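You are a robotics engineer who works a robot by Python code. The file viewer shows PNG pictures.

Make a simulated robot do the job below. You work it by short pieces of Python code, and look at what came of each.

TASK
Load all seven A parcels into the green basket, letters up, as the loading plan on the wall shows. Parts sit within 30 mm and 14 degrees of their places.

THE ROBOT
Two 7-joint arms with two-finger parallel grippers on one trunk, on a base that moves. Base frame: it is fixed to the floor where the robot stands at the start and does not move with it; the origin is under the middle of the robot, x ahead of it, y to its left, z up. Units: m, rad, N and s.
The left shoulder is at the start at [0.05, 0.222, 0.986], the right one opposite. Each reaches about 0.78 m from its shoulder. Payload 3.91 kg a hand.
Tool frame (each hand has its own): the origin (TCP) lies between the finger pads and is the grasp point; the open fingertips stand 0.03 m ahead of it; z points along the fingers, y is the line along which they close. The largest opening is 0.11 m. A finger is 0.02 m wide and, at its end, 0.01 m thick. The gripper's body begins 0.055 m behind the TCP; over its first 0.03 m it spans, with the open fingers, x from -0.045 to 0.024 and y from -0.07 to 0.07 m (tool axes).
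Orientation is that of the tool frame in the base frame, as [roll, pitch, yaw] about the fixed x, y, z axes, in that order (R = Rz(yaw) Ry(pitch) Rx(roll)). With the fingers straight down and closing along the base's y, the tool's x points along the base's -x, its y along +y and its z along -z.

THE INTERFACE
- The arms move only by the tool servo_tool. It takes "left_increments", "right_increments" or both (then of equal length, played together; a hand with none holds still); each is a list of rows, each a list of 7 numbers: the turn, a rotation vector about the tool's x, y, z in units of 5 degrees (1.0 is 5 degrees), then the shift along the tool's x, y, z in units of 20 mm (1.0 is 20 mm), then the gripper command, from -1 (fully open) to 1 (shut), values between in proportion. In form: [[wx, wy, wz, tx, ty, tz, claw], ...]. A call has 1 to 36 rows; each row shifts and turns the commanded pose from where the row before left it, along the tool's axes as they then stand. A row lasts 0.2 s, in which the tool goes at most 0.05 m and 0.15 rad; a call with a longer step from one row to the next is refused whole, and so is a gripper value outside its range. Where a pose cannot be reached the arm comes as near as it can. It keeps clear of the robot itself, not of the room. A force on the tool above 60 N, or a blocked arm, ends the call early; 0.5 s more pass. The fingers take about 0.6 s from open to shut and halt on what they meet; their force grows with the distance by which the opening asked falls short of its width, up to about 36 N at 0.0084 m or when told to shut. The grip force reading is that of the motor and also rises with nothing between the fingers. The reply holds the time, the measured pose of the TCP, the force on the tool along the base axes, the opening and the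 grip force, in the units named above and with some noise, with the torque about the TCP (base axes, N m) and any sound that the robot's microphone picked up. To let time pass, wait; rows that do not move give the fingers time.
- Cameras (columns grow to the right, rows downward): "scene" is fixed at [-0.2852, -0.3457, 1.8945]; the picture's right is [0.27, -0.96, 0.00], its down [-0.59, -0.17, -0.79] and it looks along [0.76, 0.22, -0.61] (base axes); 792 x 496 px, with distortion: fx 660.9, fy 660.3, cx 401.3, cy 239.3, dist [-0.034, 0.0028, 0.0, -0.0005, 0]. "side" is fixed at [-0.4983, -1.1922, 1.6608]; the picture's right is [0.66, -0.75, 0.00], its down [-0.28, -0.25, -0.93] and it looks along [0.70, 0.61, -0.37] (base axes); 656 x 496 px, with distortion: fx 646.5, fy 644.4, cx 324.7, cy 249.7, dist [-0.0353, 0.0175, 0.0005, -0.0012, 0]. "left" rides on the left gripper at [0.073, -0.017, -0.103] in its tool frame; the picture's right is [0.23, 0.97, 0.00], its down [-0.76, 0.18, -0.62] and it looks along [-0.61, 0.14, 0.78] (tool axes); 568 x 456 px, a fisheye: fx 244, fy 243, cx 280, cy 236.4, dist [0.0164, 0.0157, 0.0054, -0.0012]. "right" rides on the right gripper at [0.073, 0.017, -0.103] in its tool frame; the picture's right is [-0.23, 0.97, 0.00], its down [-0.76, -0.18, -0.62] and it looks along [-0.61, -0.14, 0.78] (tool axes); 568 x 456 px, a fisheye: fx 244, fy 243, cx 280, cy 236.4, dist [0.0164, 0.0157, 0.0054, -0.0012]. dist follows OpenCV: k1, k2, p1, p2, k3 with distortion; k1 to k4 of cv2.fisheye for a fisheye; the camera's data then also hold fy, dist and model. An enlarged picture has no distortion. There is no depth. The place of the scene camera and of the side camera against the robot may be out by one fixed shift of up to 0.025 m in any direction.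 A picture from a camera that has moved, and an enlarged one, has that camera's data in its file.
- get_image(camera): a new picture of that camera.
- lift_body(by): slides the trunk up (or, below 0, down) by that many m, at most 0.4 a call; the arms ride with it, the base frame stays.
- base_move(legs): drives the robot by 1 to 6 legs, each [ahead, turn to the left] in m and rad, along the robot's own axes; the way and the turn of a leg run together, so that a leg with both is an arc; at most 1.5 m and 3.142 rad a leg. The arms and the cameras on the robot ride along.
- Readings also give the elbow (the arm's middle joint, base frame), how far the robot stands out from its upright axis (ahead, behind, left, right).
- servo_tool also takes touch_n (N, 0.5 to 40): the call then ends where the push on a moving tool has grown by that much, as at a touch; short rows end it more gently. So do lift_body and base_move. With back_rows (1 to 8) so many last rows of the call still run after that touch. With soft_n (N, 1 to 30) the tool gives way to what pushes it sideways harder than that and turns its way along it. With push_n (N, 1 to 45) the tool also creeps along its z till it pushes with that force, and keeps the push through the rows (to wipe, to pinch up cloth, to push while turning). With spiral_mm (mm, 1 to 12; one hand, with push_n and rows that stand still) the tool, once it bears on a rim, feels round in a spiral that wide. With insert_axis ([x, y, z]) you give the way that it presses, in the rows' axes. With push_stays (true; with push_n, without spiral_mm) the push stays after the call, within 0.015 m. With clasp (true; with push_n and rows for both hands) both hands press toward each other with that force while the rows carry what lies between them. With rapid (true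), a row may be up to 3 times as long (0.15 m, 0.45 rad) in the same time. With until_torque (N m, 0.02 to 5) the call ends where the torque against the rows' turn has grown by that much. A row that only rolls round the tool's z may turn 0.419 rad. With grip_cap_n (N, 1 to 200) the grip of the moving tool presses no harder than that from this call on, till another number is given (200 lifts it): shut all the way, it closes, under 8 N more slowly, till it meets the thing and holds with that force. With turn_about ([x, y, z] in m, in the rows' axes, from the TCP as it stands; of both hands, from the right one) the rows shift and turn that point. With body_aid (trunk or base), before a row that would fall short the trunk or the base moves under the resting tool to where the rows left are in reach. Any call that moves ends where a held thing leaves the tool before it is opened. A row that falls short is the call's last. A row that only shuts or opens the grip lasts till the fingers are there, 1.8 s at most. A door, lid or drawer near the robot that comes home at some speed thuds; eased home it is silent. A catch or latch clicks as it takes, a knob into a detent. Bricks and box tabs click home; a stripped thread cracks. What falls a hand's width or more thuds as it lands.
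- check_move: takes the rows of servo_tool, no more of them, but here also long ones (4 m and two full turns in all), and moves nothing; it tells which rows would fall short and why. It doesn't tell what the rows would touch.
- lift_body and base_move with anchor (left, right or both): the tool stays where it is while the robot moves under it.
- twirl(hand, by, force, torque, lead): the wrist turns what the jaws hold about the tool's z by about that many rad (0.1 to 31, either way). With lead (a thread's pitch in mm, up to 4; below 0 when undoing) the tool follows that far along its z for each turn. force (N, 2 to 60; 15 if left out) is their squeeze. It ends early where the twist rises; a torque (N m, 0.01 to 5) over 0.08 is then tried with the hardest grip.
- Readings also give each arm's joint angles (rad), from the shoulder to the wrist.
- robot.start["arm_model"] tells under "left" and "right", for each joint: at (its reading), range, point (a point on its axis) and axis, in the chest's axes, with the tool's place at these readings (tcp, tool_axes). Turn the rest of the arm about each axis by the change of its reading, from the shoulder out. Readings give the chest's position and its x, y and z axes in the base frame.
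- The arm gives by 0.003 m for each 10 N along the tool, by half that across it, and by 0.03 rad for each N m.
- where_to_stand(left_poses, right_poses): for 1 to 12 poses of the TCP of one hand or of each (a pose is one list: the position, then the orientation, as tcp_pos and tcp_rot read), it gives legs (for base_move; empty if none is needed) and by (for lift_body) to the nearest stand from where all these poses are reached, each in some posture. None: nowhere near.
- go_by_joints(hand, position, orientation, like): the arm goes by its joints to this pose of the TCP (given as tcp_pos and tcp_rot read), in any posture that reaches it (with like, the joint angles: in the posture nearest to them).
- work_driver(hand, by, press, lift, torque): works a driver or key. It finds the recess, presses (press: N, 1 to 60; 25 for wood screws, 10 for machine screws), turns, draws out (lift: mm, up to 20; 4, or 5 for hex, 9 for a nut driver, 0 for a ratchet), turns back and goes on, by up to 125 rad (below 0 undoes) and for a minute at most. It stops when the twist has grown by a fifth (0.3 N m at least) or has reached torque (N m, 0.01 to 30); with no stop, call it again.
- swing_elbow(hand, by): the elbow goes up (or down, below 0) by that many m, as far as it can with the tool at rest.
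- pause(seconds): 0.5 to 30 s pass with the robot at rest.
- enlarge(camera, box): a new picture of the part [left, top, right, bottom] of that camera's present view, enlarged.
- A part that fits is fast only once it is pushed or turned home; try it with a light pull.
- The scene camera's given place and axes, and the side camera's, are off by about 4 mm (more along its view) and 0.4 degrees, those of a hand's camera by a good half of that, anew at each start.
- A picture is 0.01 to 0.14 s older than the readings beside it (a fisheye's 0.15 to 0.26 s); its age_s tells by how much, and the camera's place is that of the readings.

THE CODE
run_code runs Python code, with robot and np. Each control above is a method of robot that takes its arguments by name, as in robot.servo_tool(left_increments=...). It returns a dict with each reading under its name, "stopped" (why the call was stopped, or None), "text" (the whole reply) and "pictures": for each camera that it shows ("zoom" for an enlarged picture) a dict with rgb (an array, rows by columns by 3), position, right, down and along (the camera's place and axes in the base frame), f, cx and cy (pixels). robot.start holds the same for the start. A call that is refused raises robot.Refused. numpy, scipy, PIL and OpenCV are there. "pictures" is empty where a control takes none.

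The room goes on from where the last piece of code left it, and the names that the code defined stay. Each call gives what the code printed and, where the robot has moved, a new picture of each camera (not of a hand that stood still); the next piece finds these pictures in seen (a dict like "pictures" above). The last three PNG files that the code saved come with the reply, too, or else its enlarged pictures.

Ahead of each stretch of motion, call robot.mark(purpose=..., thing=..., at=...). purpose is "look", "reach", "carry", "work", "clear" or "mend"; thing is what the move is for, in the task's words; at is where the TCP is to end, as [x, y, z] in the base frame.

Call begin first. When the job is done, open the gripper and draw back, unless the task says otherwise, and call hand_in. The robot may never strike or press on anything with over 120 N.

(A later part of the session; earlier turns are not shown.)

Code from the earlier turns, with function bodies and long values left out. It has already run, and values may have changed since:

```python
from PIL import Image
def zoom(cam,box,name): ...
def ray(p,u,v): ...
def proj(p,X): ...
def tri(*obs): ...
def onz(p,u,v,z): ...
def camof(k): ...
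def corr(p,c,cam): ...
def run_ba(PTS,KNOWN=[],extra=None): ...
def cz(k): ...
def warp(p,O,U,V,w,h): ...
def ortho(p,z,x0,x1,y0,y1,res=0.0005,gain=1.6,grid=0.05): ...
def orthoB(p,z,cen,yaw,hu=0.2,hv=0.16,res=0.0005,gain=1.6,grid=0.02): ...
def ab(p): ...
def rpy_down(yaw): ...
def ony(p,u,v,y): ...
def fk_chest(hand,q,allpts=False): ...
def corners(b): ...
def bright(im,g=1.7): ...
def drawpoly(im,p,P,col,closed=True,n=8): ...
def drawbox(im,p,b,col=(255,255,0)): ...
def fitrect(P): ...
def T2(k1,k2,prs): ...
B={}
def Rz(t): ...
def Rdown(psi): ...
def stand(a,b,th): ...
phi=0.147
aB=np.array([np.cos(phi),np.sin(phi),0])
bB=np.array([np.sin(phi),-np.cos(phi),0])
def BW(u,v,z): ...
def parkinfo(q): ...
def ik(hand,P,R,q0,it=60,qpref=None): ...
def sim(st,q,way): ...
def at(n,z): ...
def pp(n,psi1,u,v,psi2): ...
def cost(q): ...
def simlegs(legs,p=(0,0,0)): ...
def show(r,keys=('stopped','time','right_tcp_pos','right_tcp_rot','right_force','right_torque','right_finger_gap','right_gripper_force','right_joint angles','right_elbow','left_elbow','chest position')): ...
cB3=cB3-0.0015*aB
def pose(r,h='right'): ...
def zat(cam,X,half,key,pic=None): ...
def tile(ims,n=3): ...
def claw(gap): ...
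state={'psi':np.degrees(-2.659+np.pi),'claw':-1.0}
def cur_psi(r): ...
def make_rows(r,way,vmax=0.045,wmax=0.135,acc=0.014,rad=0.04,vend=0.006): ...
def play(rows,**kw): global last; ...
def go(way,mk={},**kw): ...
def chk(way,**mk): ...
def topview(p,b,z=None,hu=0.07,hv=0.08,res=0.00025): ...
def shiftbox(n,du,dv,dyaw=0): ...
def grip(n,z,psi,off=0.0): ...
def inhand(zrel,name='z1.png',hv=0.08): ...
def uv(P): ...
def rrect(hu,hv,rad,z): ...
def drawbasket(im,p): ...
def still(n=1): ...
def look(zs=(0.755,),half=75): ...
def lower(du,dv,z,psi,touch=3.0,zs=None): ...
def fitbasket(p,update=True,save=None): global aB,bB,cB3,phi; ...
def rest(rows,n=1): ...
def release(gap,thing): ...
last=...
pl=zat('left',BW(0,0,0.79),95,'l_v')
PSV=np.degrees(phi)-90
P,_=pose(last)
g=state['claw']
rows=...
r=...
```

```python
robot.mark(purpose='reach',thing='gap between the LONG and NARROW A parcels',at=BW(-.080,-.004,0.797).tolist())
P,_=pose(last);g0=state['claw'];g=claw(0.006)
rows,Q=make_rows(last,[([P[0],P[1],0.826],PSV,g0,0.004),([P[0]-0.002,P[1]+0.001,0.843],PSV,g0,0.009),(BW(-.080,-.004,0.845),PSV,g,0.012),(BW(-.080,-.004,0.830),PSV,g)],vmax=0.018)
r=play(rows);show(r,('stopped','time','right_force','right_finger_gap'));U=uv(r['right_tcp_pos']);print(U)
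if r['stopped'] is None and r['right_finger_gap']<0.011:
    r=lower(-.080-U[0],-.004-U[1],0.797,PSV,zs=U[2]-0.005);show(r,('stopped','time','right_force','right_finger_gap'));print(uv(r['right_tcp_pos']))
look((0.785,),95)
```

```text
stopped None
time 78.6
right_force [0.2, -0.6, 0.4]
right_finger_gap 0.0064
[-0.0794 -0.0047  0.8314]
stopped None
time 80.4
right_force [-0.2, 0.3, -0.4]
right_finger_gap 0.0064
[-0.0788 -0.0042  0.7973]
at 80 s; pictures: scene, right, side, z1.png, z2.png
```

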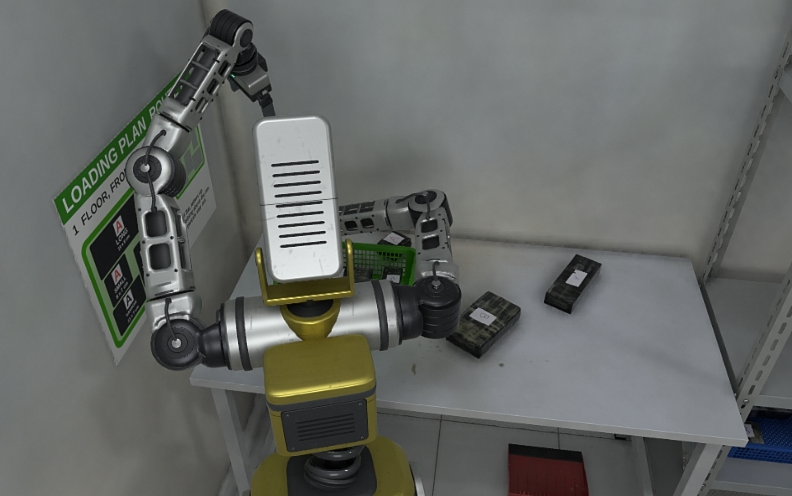

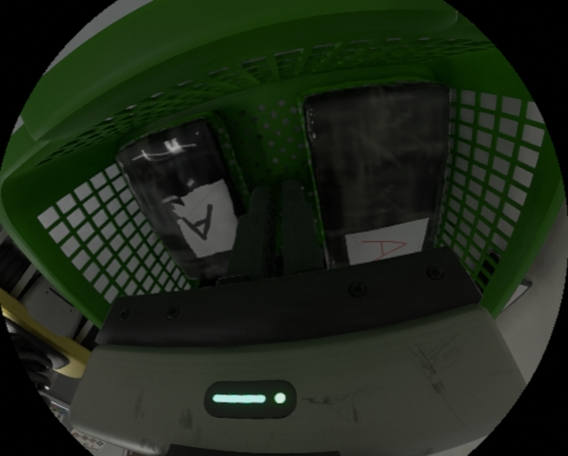

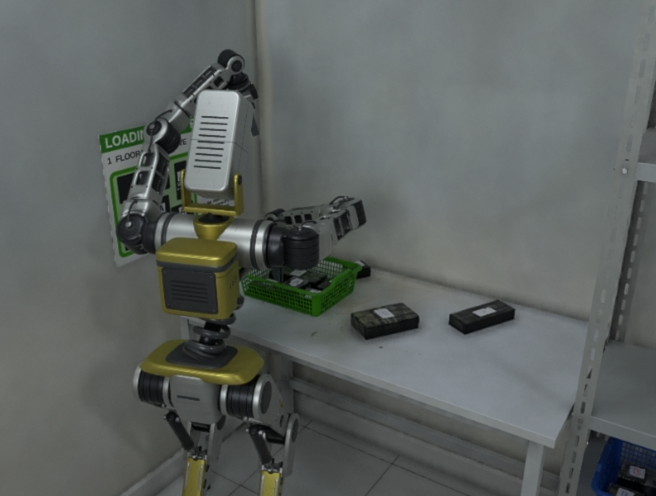

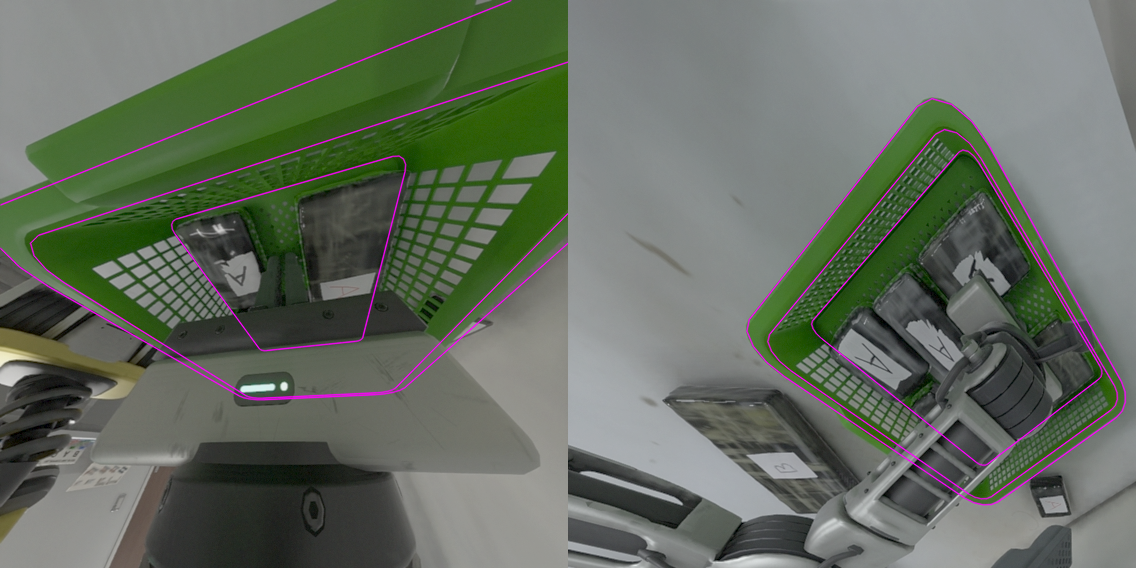

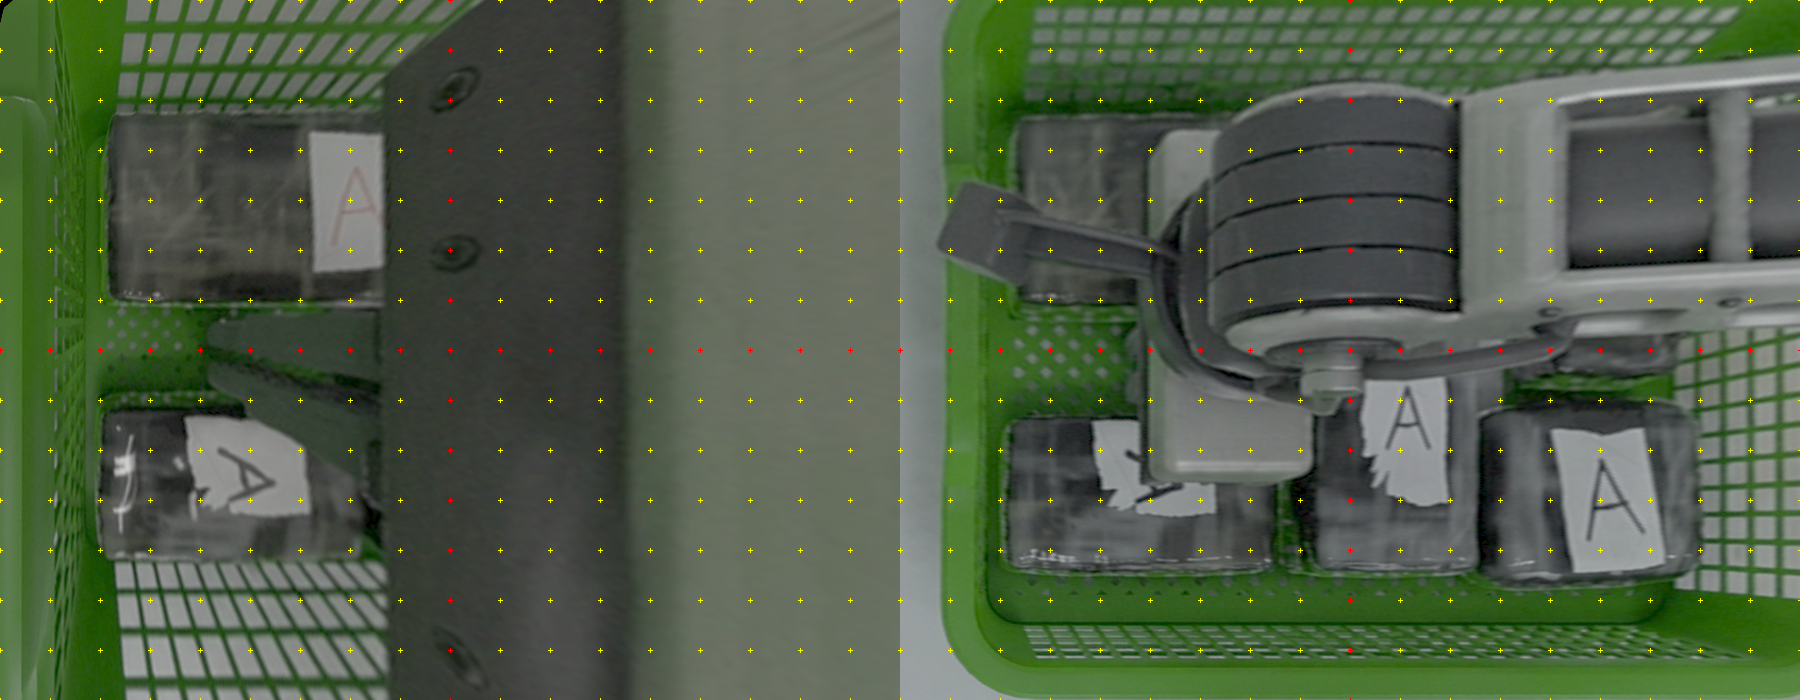

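```python
robot.mark(purpose='work',thing='LONG and NARROW A parcels, slid to the basket walls',at=BW(-.080,-.006,0.797).tolist())
P,R=pose(last);gaps=[0.013,0.020,0.026,0.032,0.038,0.043,0.048,0.052,0.056]
d=R.T@(-0.0018*aB-0.001*bB)/0.02/len(gaps)
r=play([[0,0,0,*map(float,d),claw(x)] for x in gaps]+[[0,0,0,0,0,0,claw(0.056)]]);show(r);print(uv(r['right_tcp_pos']))
look((0.775,),95);fitbasket(cz('l_v'),False)
```

```text
stopped None
time 83.6
right_tcp_pos [0.8436, 0.1996, 0.7984]
right_tcp_rot [-3.138, 0.0, 1.721]
right_force [0.8, -1.6, 2.5]
right_torque [-0.03, 0.01, -0.04]
right_finger_gap 0.0537
right_gripper_force 0.1
right_joint angles [1.585, 0.271, -1.843, 1.52, -1.539, 1.304, 0.005]
right_elbow [0.8692, -0.0781, 1.0661]
left_elbow [0.5534, 0.3444, 1.2795]
chest position [0.4344, 0.0145, 1.0652]
[-0.0792 -0.006   0.7984]
basket shift mm [-2.6 -0.4] turn deg 0.11 grow -0.9 inliers [50, 51, 0, 15]
at 84 s; pictures: scene, right, side, z1.png, z2.png
```

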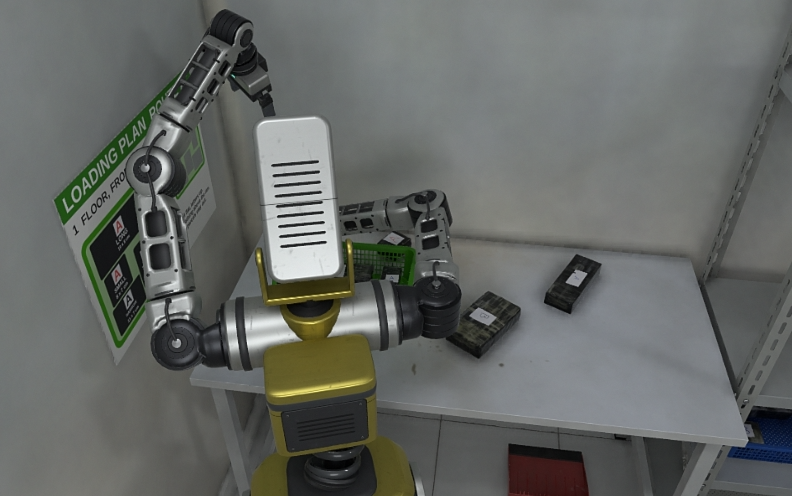

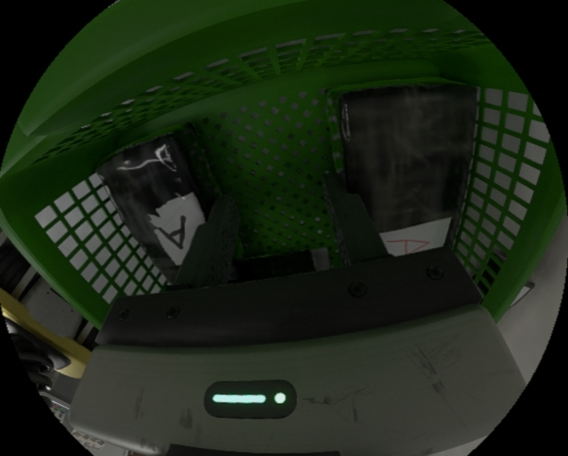

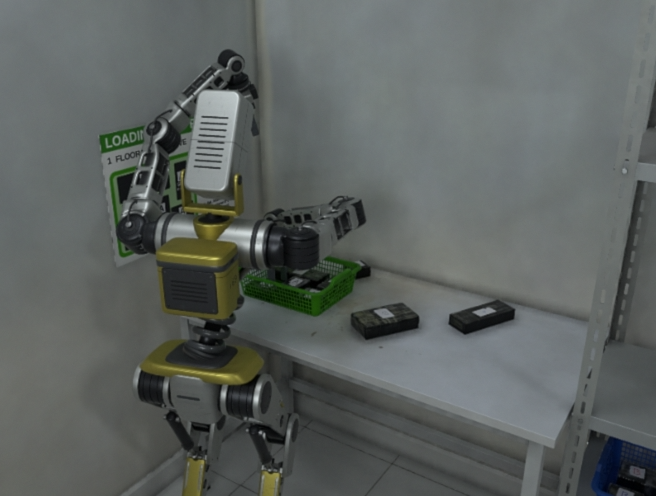

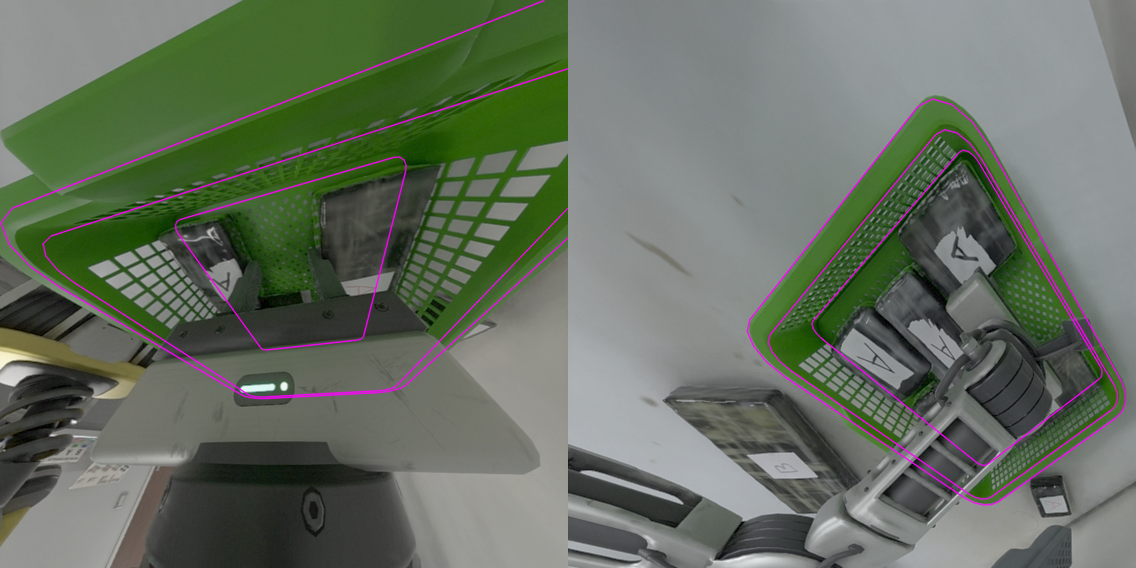

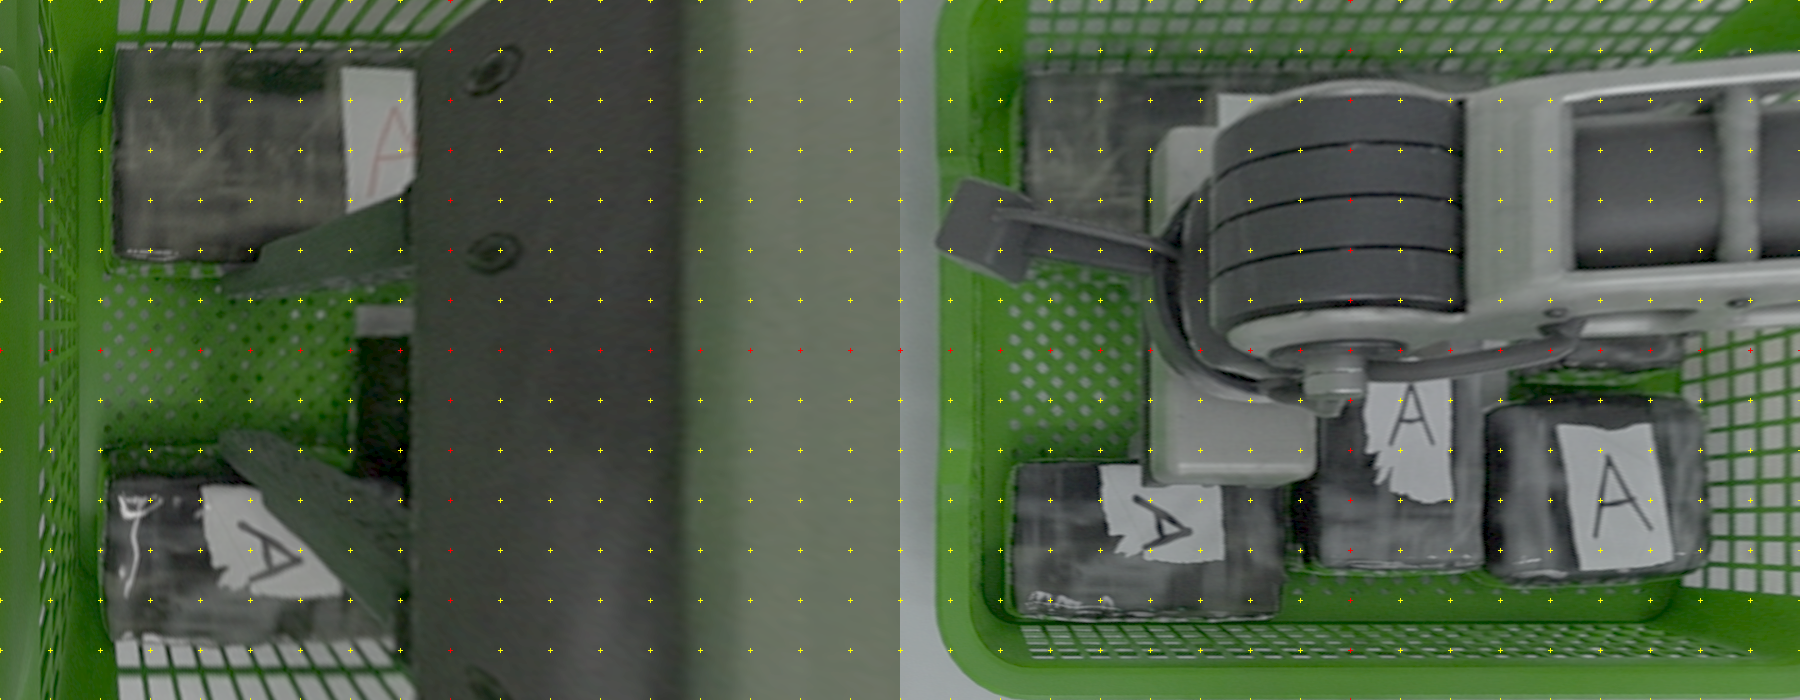

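```python
p=zat('left',at('SMALL',0.78),25,'l_S2')
B['SMALL'][5]=0.036
P,_=pose(last)
r=release(0.044,'LONG and NARROW A parcels');show(r,('stopped','right_finger_gap'))
shiftbox('SMALL',0.0,0.003)
g0=state['claw'];g=claw(0.104)
way=[([P[0],P[1],0.84],PSV,g0,0.002),([P[0],P[1],0.90],PSV,claw(0.052),0.04),(at('SMALL',0.90),-110.6,g,0.02),(at('SMALL',0.87),-110.6,g)]
chk(way+[(at('SMALL',0.795),-110.6,g)])
robot.mark(purpose='reach',thing='SMALL A parcel',at=at('SMALL',0.797))
rows,Q=make_rows(last,way);r=play(rest(rows));show(r)
pr=zat('right',at('SMALL',0.78),80,'r_S2')
Image.fromarray(tile([topview(q,B['SMALL'],0.787,hu=0.055,hv=0.07) for q in(pr,p,cz('s4'))],3)).save('z1.png')
pl=zat('left',BW(0,0,0.79),95,'l_v');fitbasket(pl,False)
Image.fromarray(np.hstack([orthoB(pl,z,cB3,phi,hu=0.18,hv=0.14,res=0.0004,gain=1.9) for z in(0.755,0.785)])).save('z2.png')
```

```text
stopped None
right_finger_gap 0.0438
5 every row is in reach
stopped None
time 87.1
right_tcp_pos [1.093, 0.0703, 0.8706]
right_tcp_rot [3.137, -0.002, 1.212]
right_force [0.5, 0.0, -0.5]
right_torque [0.0, 0.01, -0.04]
right_finger_gap 0.1028
right_gripper_force 0.2
right_joint angles [1.635, 0.428, -1.773, 0.761, -1.407, 1.489, -0.41]
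right_elbow [0.879, -0.1244, 1.0808]
left_elbow [0.5506, 0.3444, 1.2815]
chest position [0.4345, 0.0147, 1.0657]
basket shift mm [-1.9 -0.2] turn deg 0.14 grow -0.6 inliers [48, 51, 8, 15]
at 87 s; pictures: scene, right, side, z1.png, z2.png
```

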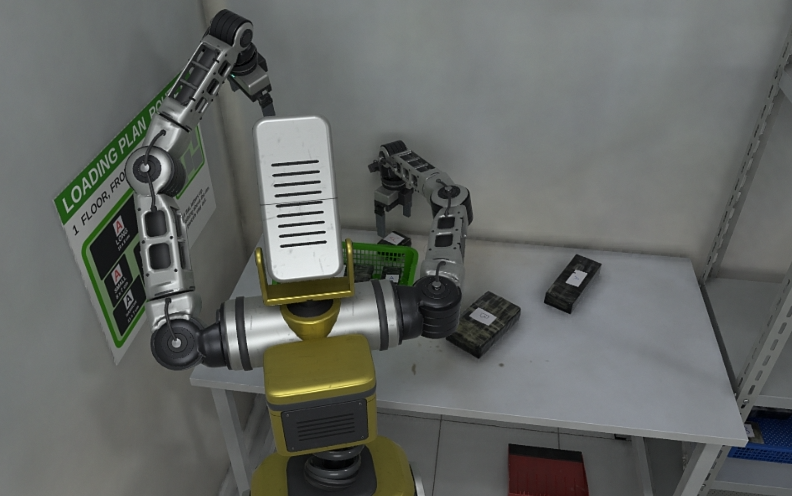

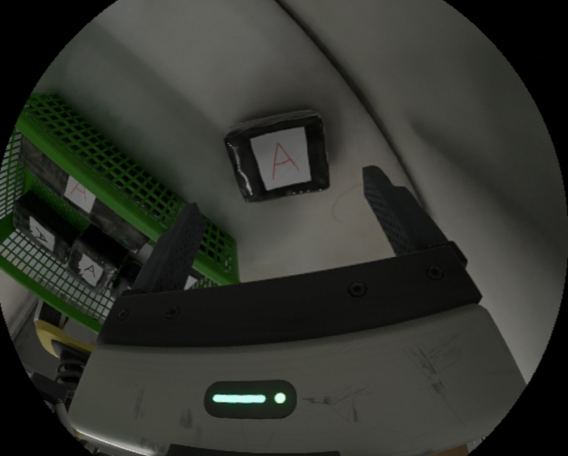

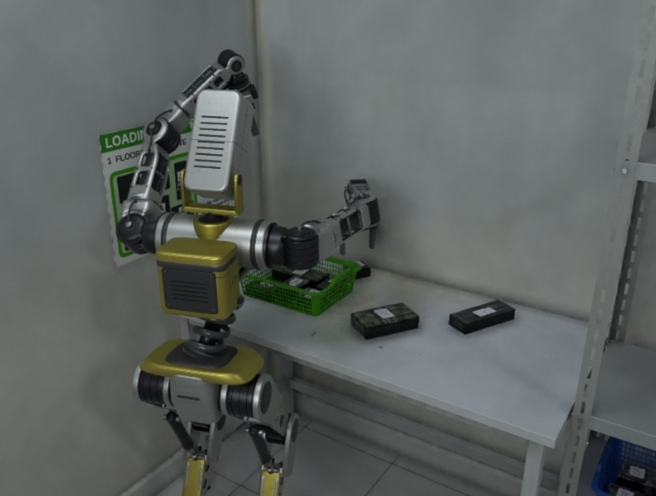

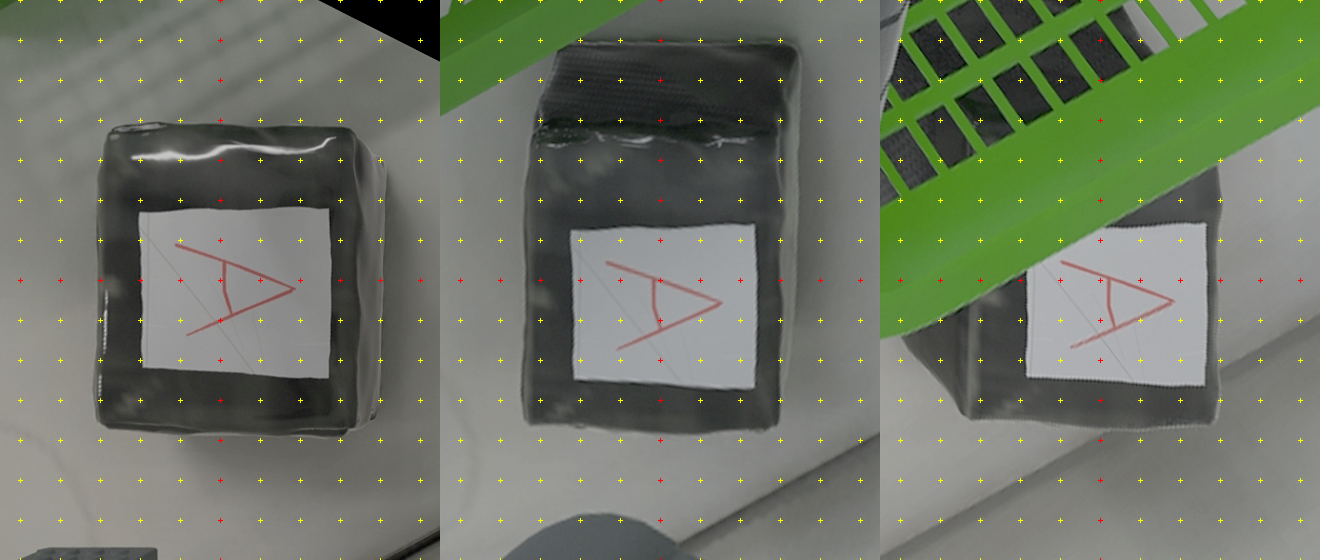

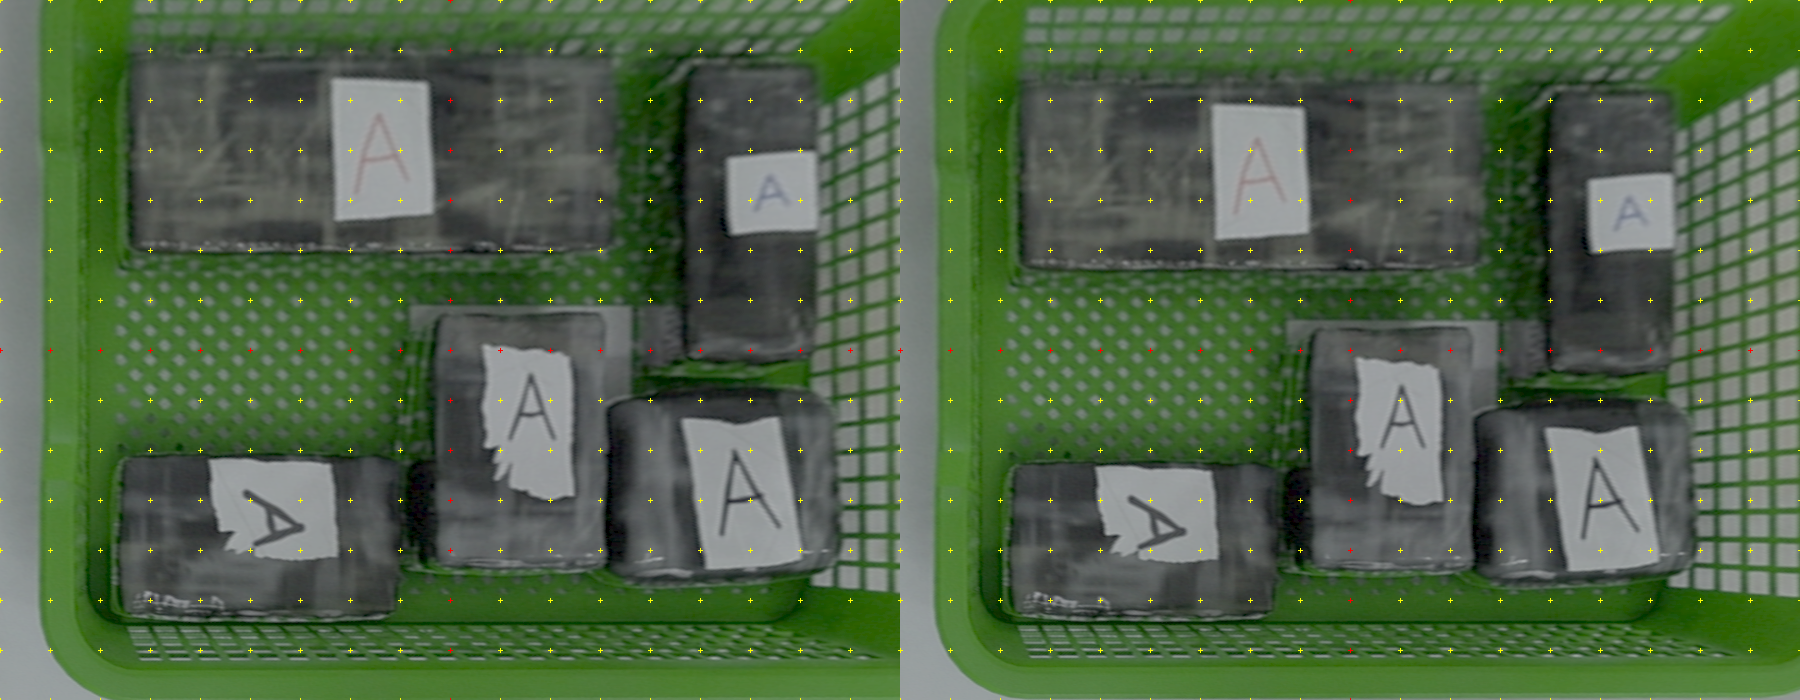

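```python
fitbasket(pl);PSV=np.degrees(phi)-90;PSU=np.degrees(phi)
rows,Q=make_rows(last,[(at('SMALL',0.85),-111.6,state['claw'],0.01),(at('SMALL',0.7955),-111.6,state['claw'])])
r=play(rows);show(r,('stopped','right_tcp_pos','right_force','right_finger_gap'))
if r['stopped'] is None:
    r=play([[0,0,0,0,0,0,claw(0.0735)]]*2);show(r)
inhand([-0.007,-0.025])
```

```text
basket shift mm [-1.9 -0.2] turn deg 0.14 grow -0.6 inliers [48, 51, 8, 15]
stopped None
right_tcp_pos [1.0922, 0.0718, 0.7946]
right_force [-0.5, -0.1, -1.3]
right_finger_gap 0.1028
stopped None
time 89.5
right_tcp_pos [1.0937, 0.0724, 0.7943]
right_tcp_rot [-3.138, 0.003, 1.191]
right_force [-0.3, 0.1, 0.0]
right_torque [-0.03, -0.03, 0.0]
right_finger_gap 0.08
right_gripper_force 29.1
right_joint angles [1.492, 0.372, -1.78, 0.654, -1.424, 1.372, -0.435]
right_elbow [0.8762, -0.1054, 1.0415]
left_elbow [0.5506, 0.3444, 1.2815]
chest position [0.4345, 0.0148, 1.0657]
at 90 s; pictures: scene, right, side, z1.png
```

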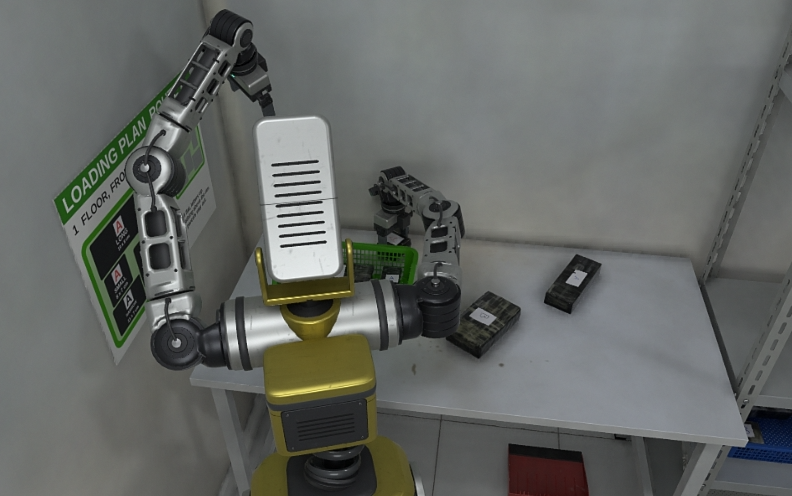

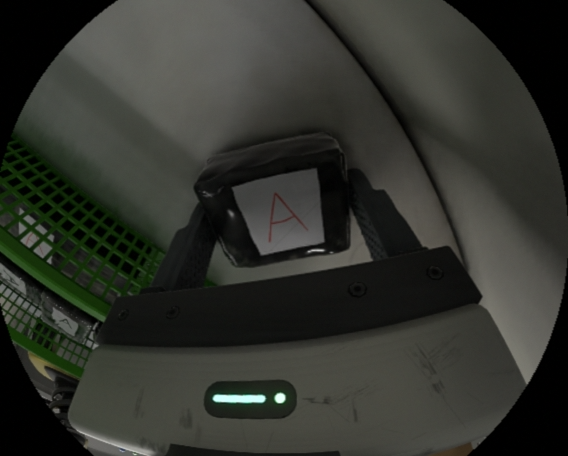

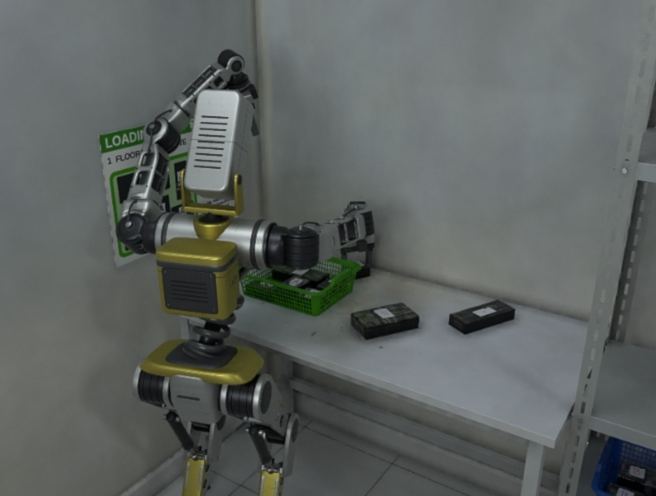

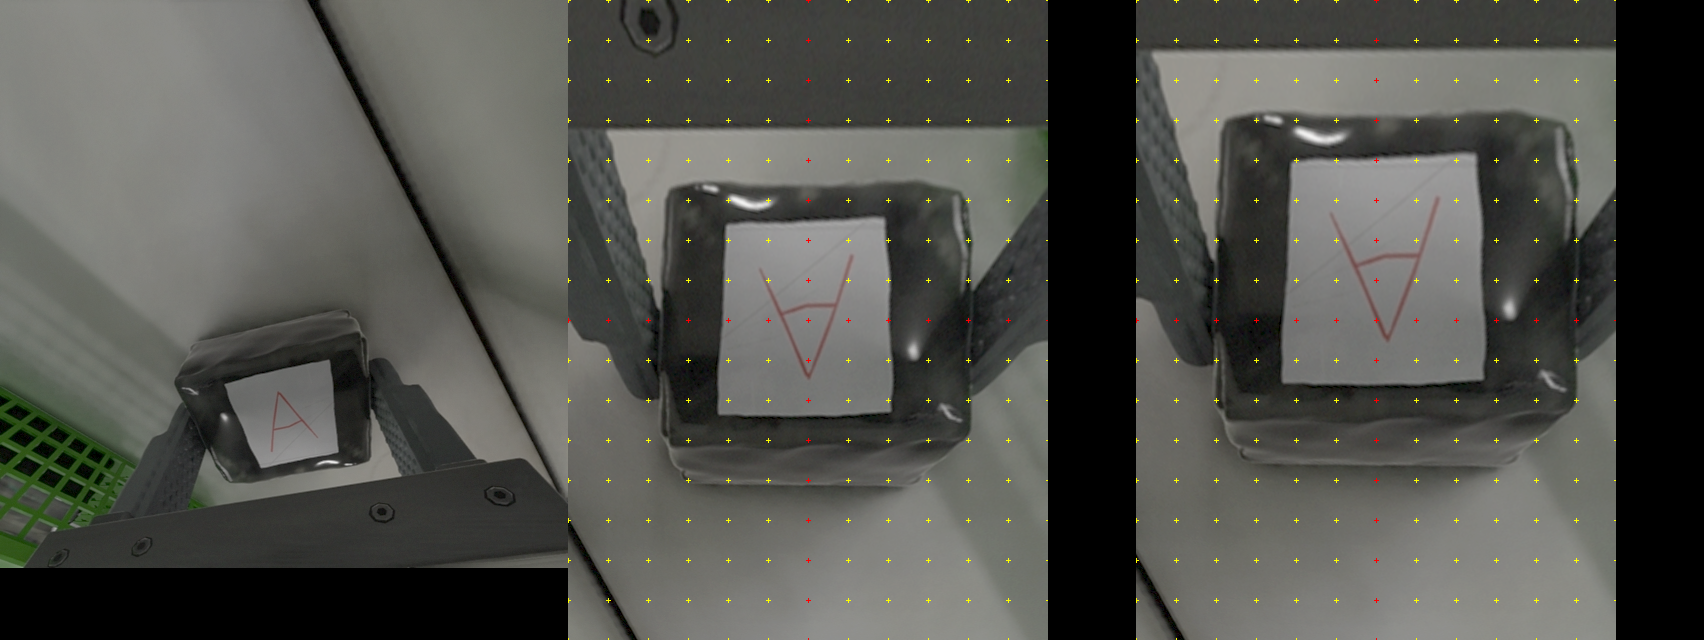

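```python
robot.mark(purpose='carry',thing='SMALL A parcel',at=BW(-.084,-.003,0.7975).tolist())
P,_=pose(last);g=state['claw'];PS=PSU-180
way=[([P[0],P[1],0.915],-112,g,0.03),(BW(-.084,-.003,0.915),PS,g,0.04),(BW(-.084,-.003,0.84),PS,g)]
rows,Q=make_rows(last,way,vmax=0.04)
r=play(rest(rows));show(r);print(uv(r['right_tcp_pos']),state)
look((0.775,0.817),95);fitbasket(cz('l_v'),False)
```

```text
stopped None
time 92.9
right_tcp_pos [0.8435, 0.2051, 0.8403]
right_tcp_rot [3.137, -0.003, 0.154]
right_force [-1.1, -0.1, -0.7]
right_torque [0.0, 0.01, 0.01]
right_finger_gap 0.08
right_gripper_force 28.5
right_joint angles [1.726, 0.248, -1.89, 1.534, -1.408, 1.302, 1.571]
right_elbow [0.8644, -0.0706, 1.1038]
left_elbow [0.5501, 0.3432, 1.2759]
chest position [0.4346, 0.0149, 1.0651]
[-0.0827 -0.0049  0.8403] {'psi': np.float64(-171.17723937835385), 'claw': -0.3363636363636362}
basket shift mm [-0.8 -0.1] turn deg -0.03 grow -1.0 inliers [43, 51, 0, 15]
at 93 s; pictures: scene, right, side, z1.png, z2.png
```

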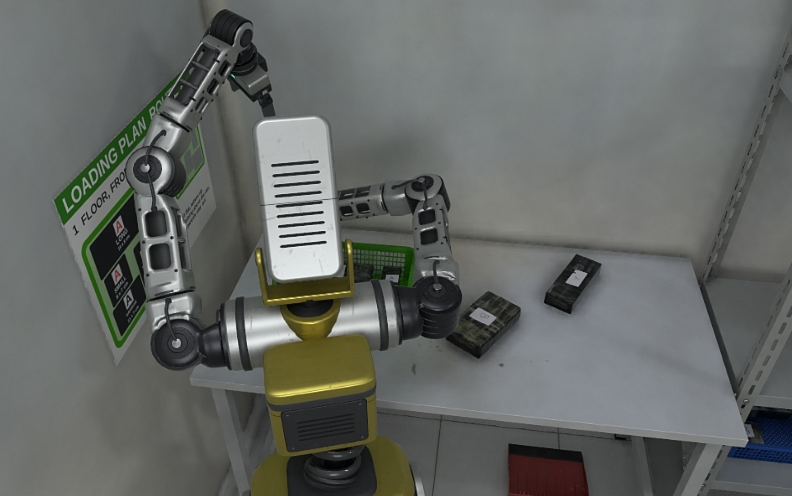

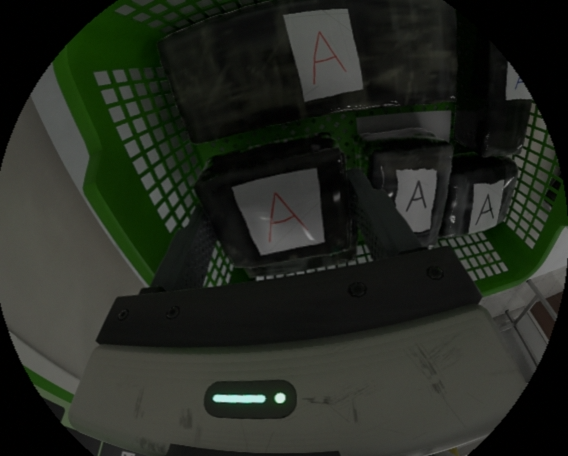

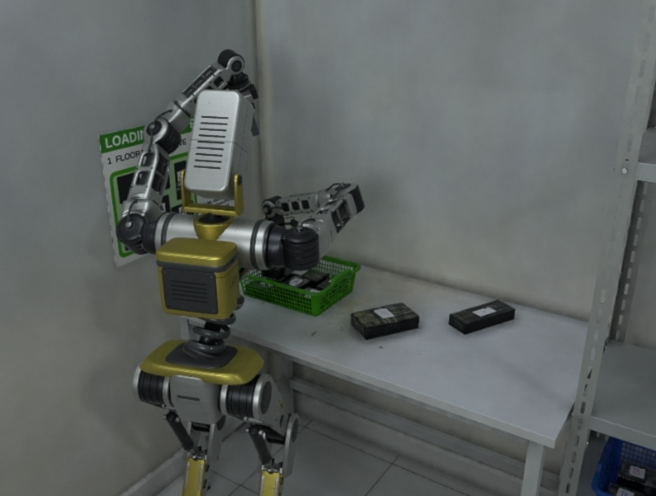

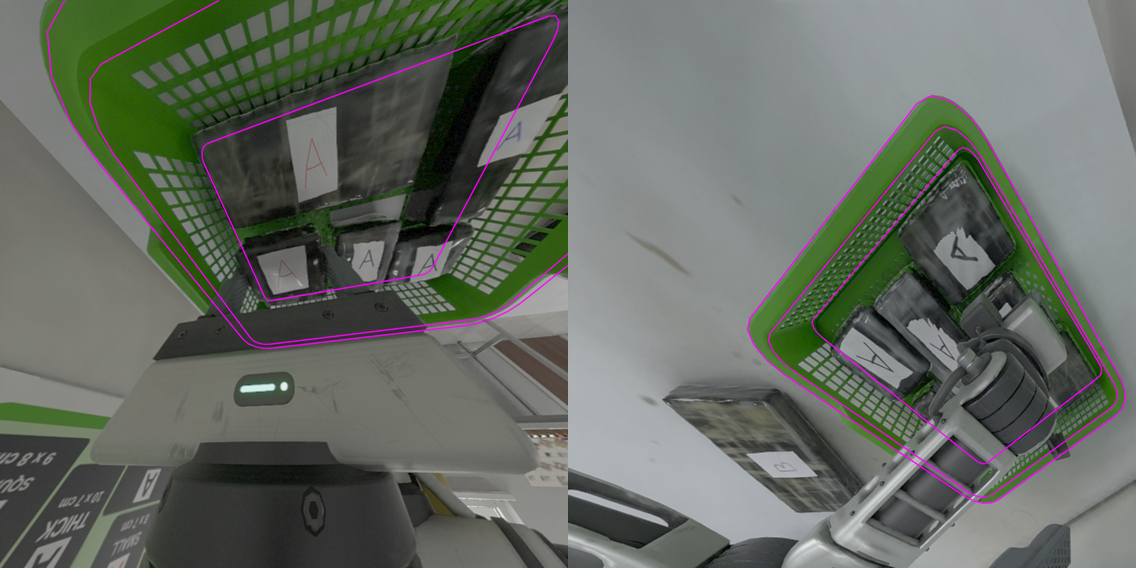

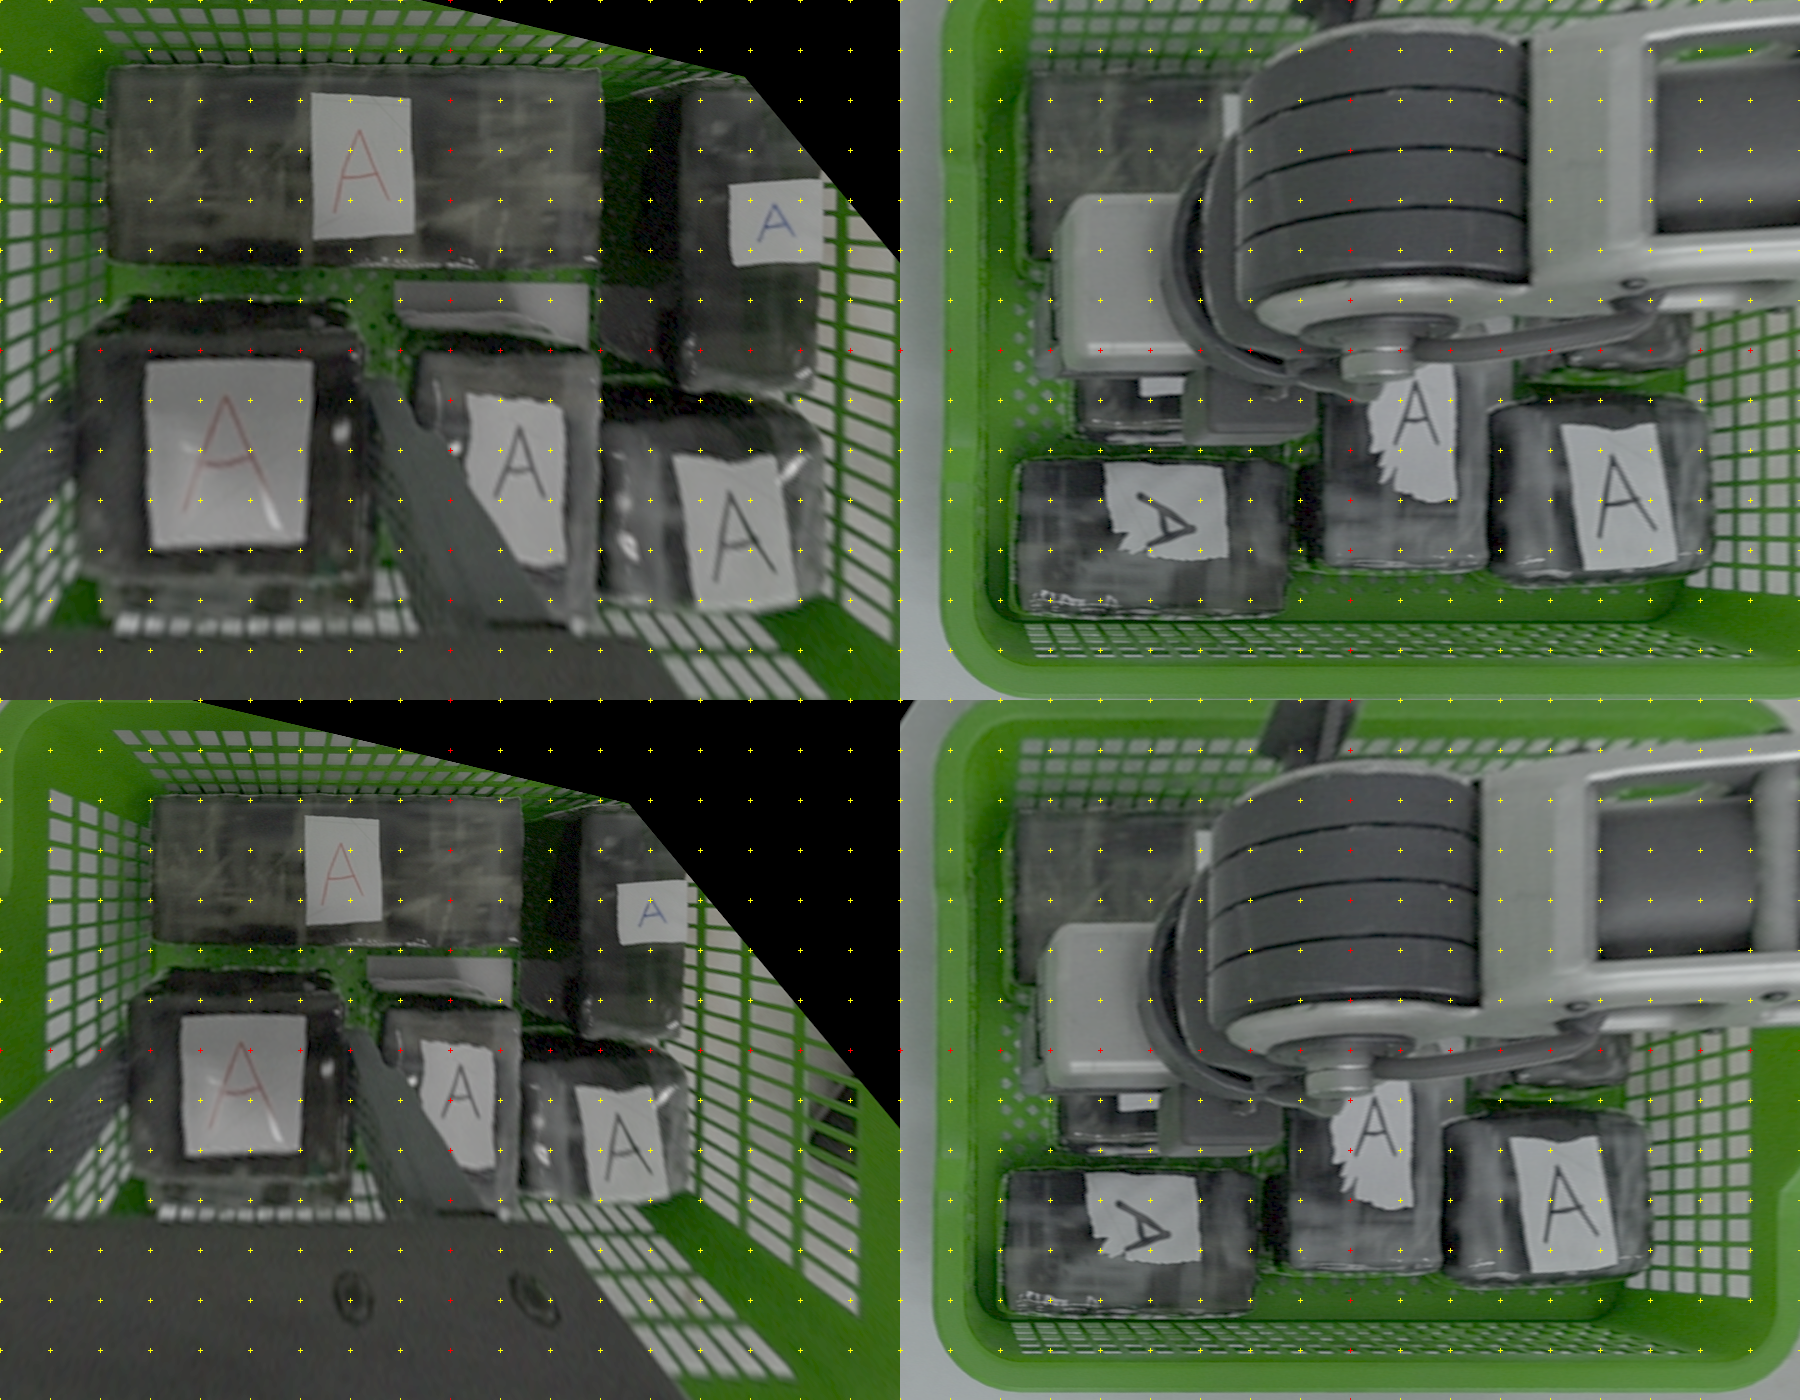

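```python
r=lower(-0.002,0.0023,0.792,PS,zs=0.835,touch=4.0);show(r,('stopped','time','right_force','right_torque','right_finger_gap'));print(uv(r['right_tcp_pos']))
if r['right_tcp_pos'][2]<0.8005:
    r=release(0.0865,'SMALL A parcel');show(r,('stopped','time','right_force','right_torque','right_finger_gap'));print(uv(r['right_tcp_pos']))
look((0.785,),95);fitbasket(cz('l_v'),False)
```

```text
stopped stopped in row 10 (right hand): the force on the tool changed by as much as was asked; the commanded pose now lies on the row's line, as far along as the tool got
time 95.6
right_force [-0.6, -0.4, 0.8]
right_torque [-0.1, 0.04, -0.01]
right_finger_gap 0.08
[-0.0851 -0.0018  0.7974]
stopped None
time 96.1
right_force [-1.0, -0.1, -0.1]
right_torque [-0.02, 0.0, 0.02]
right_finger_gap 0.0865
[-0.0851 -0.0019  0.7973]
basket shift mm [-0.7 -0.2] turn deg -0.05 grow -0.9 inliers [51, 51, 0, 15]
at 96 s; pictures: scene, right, side, z1.png, z2.png
```

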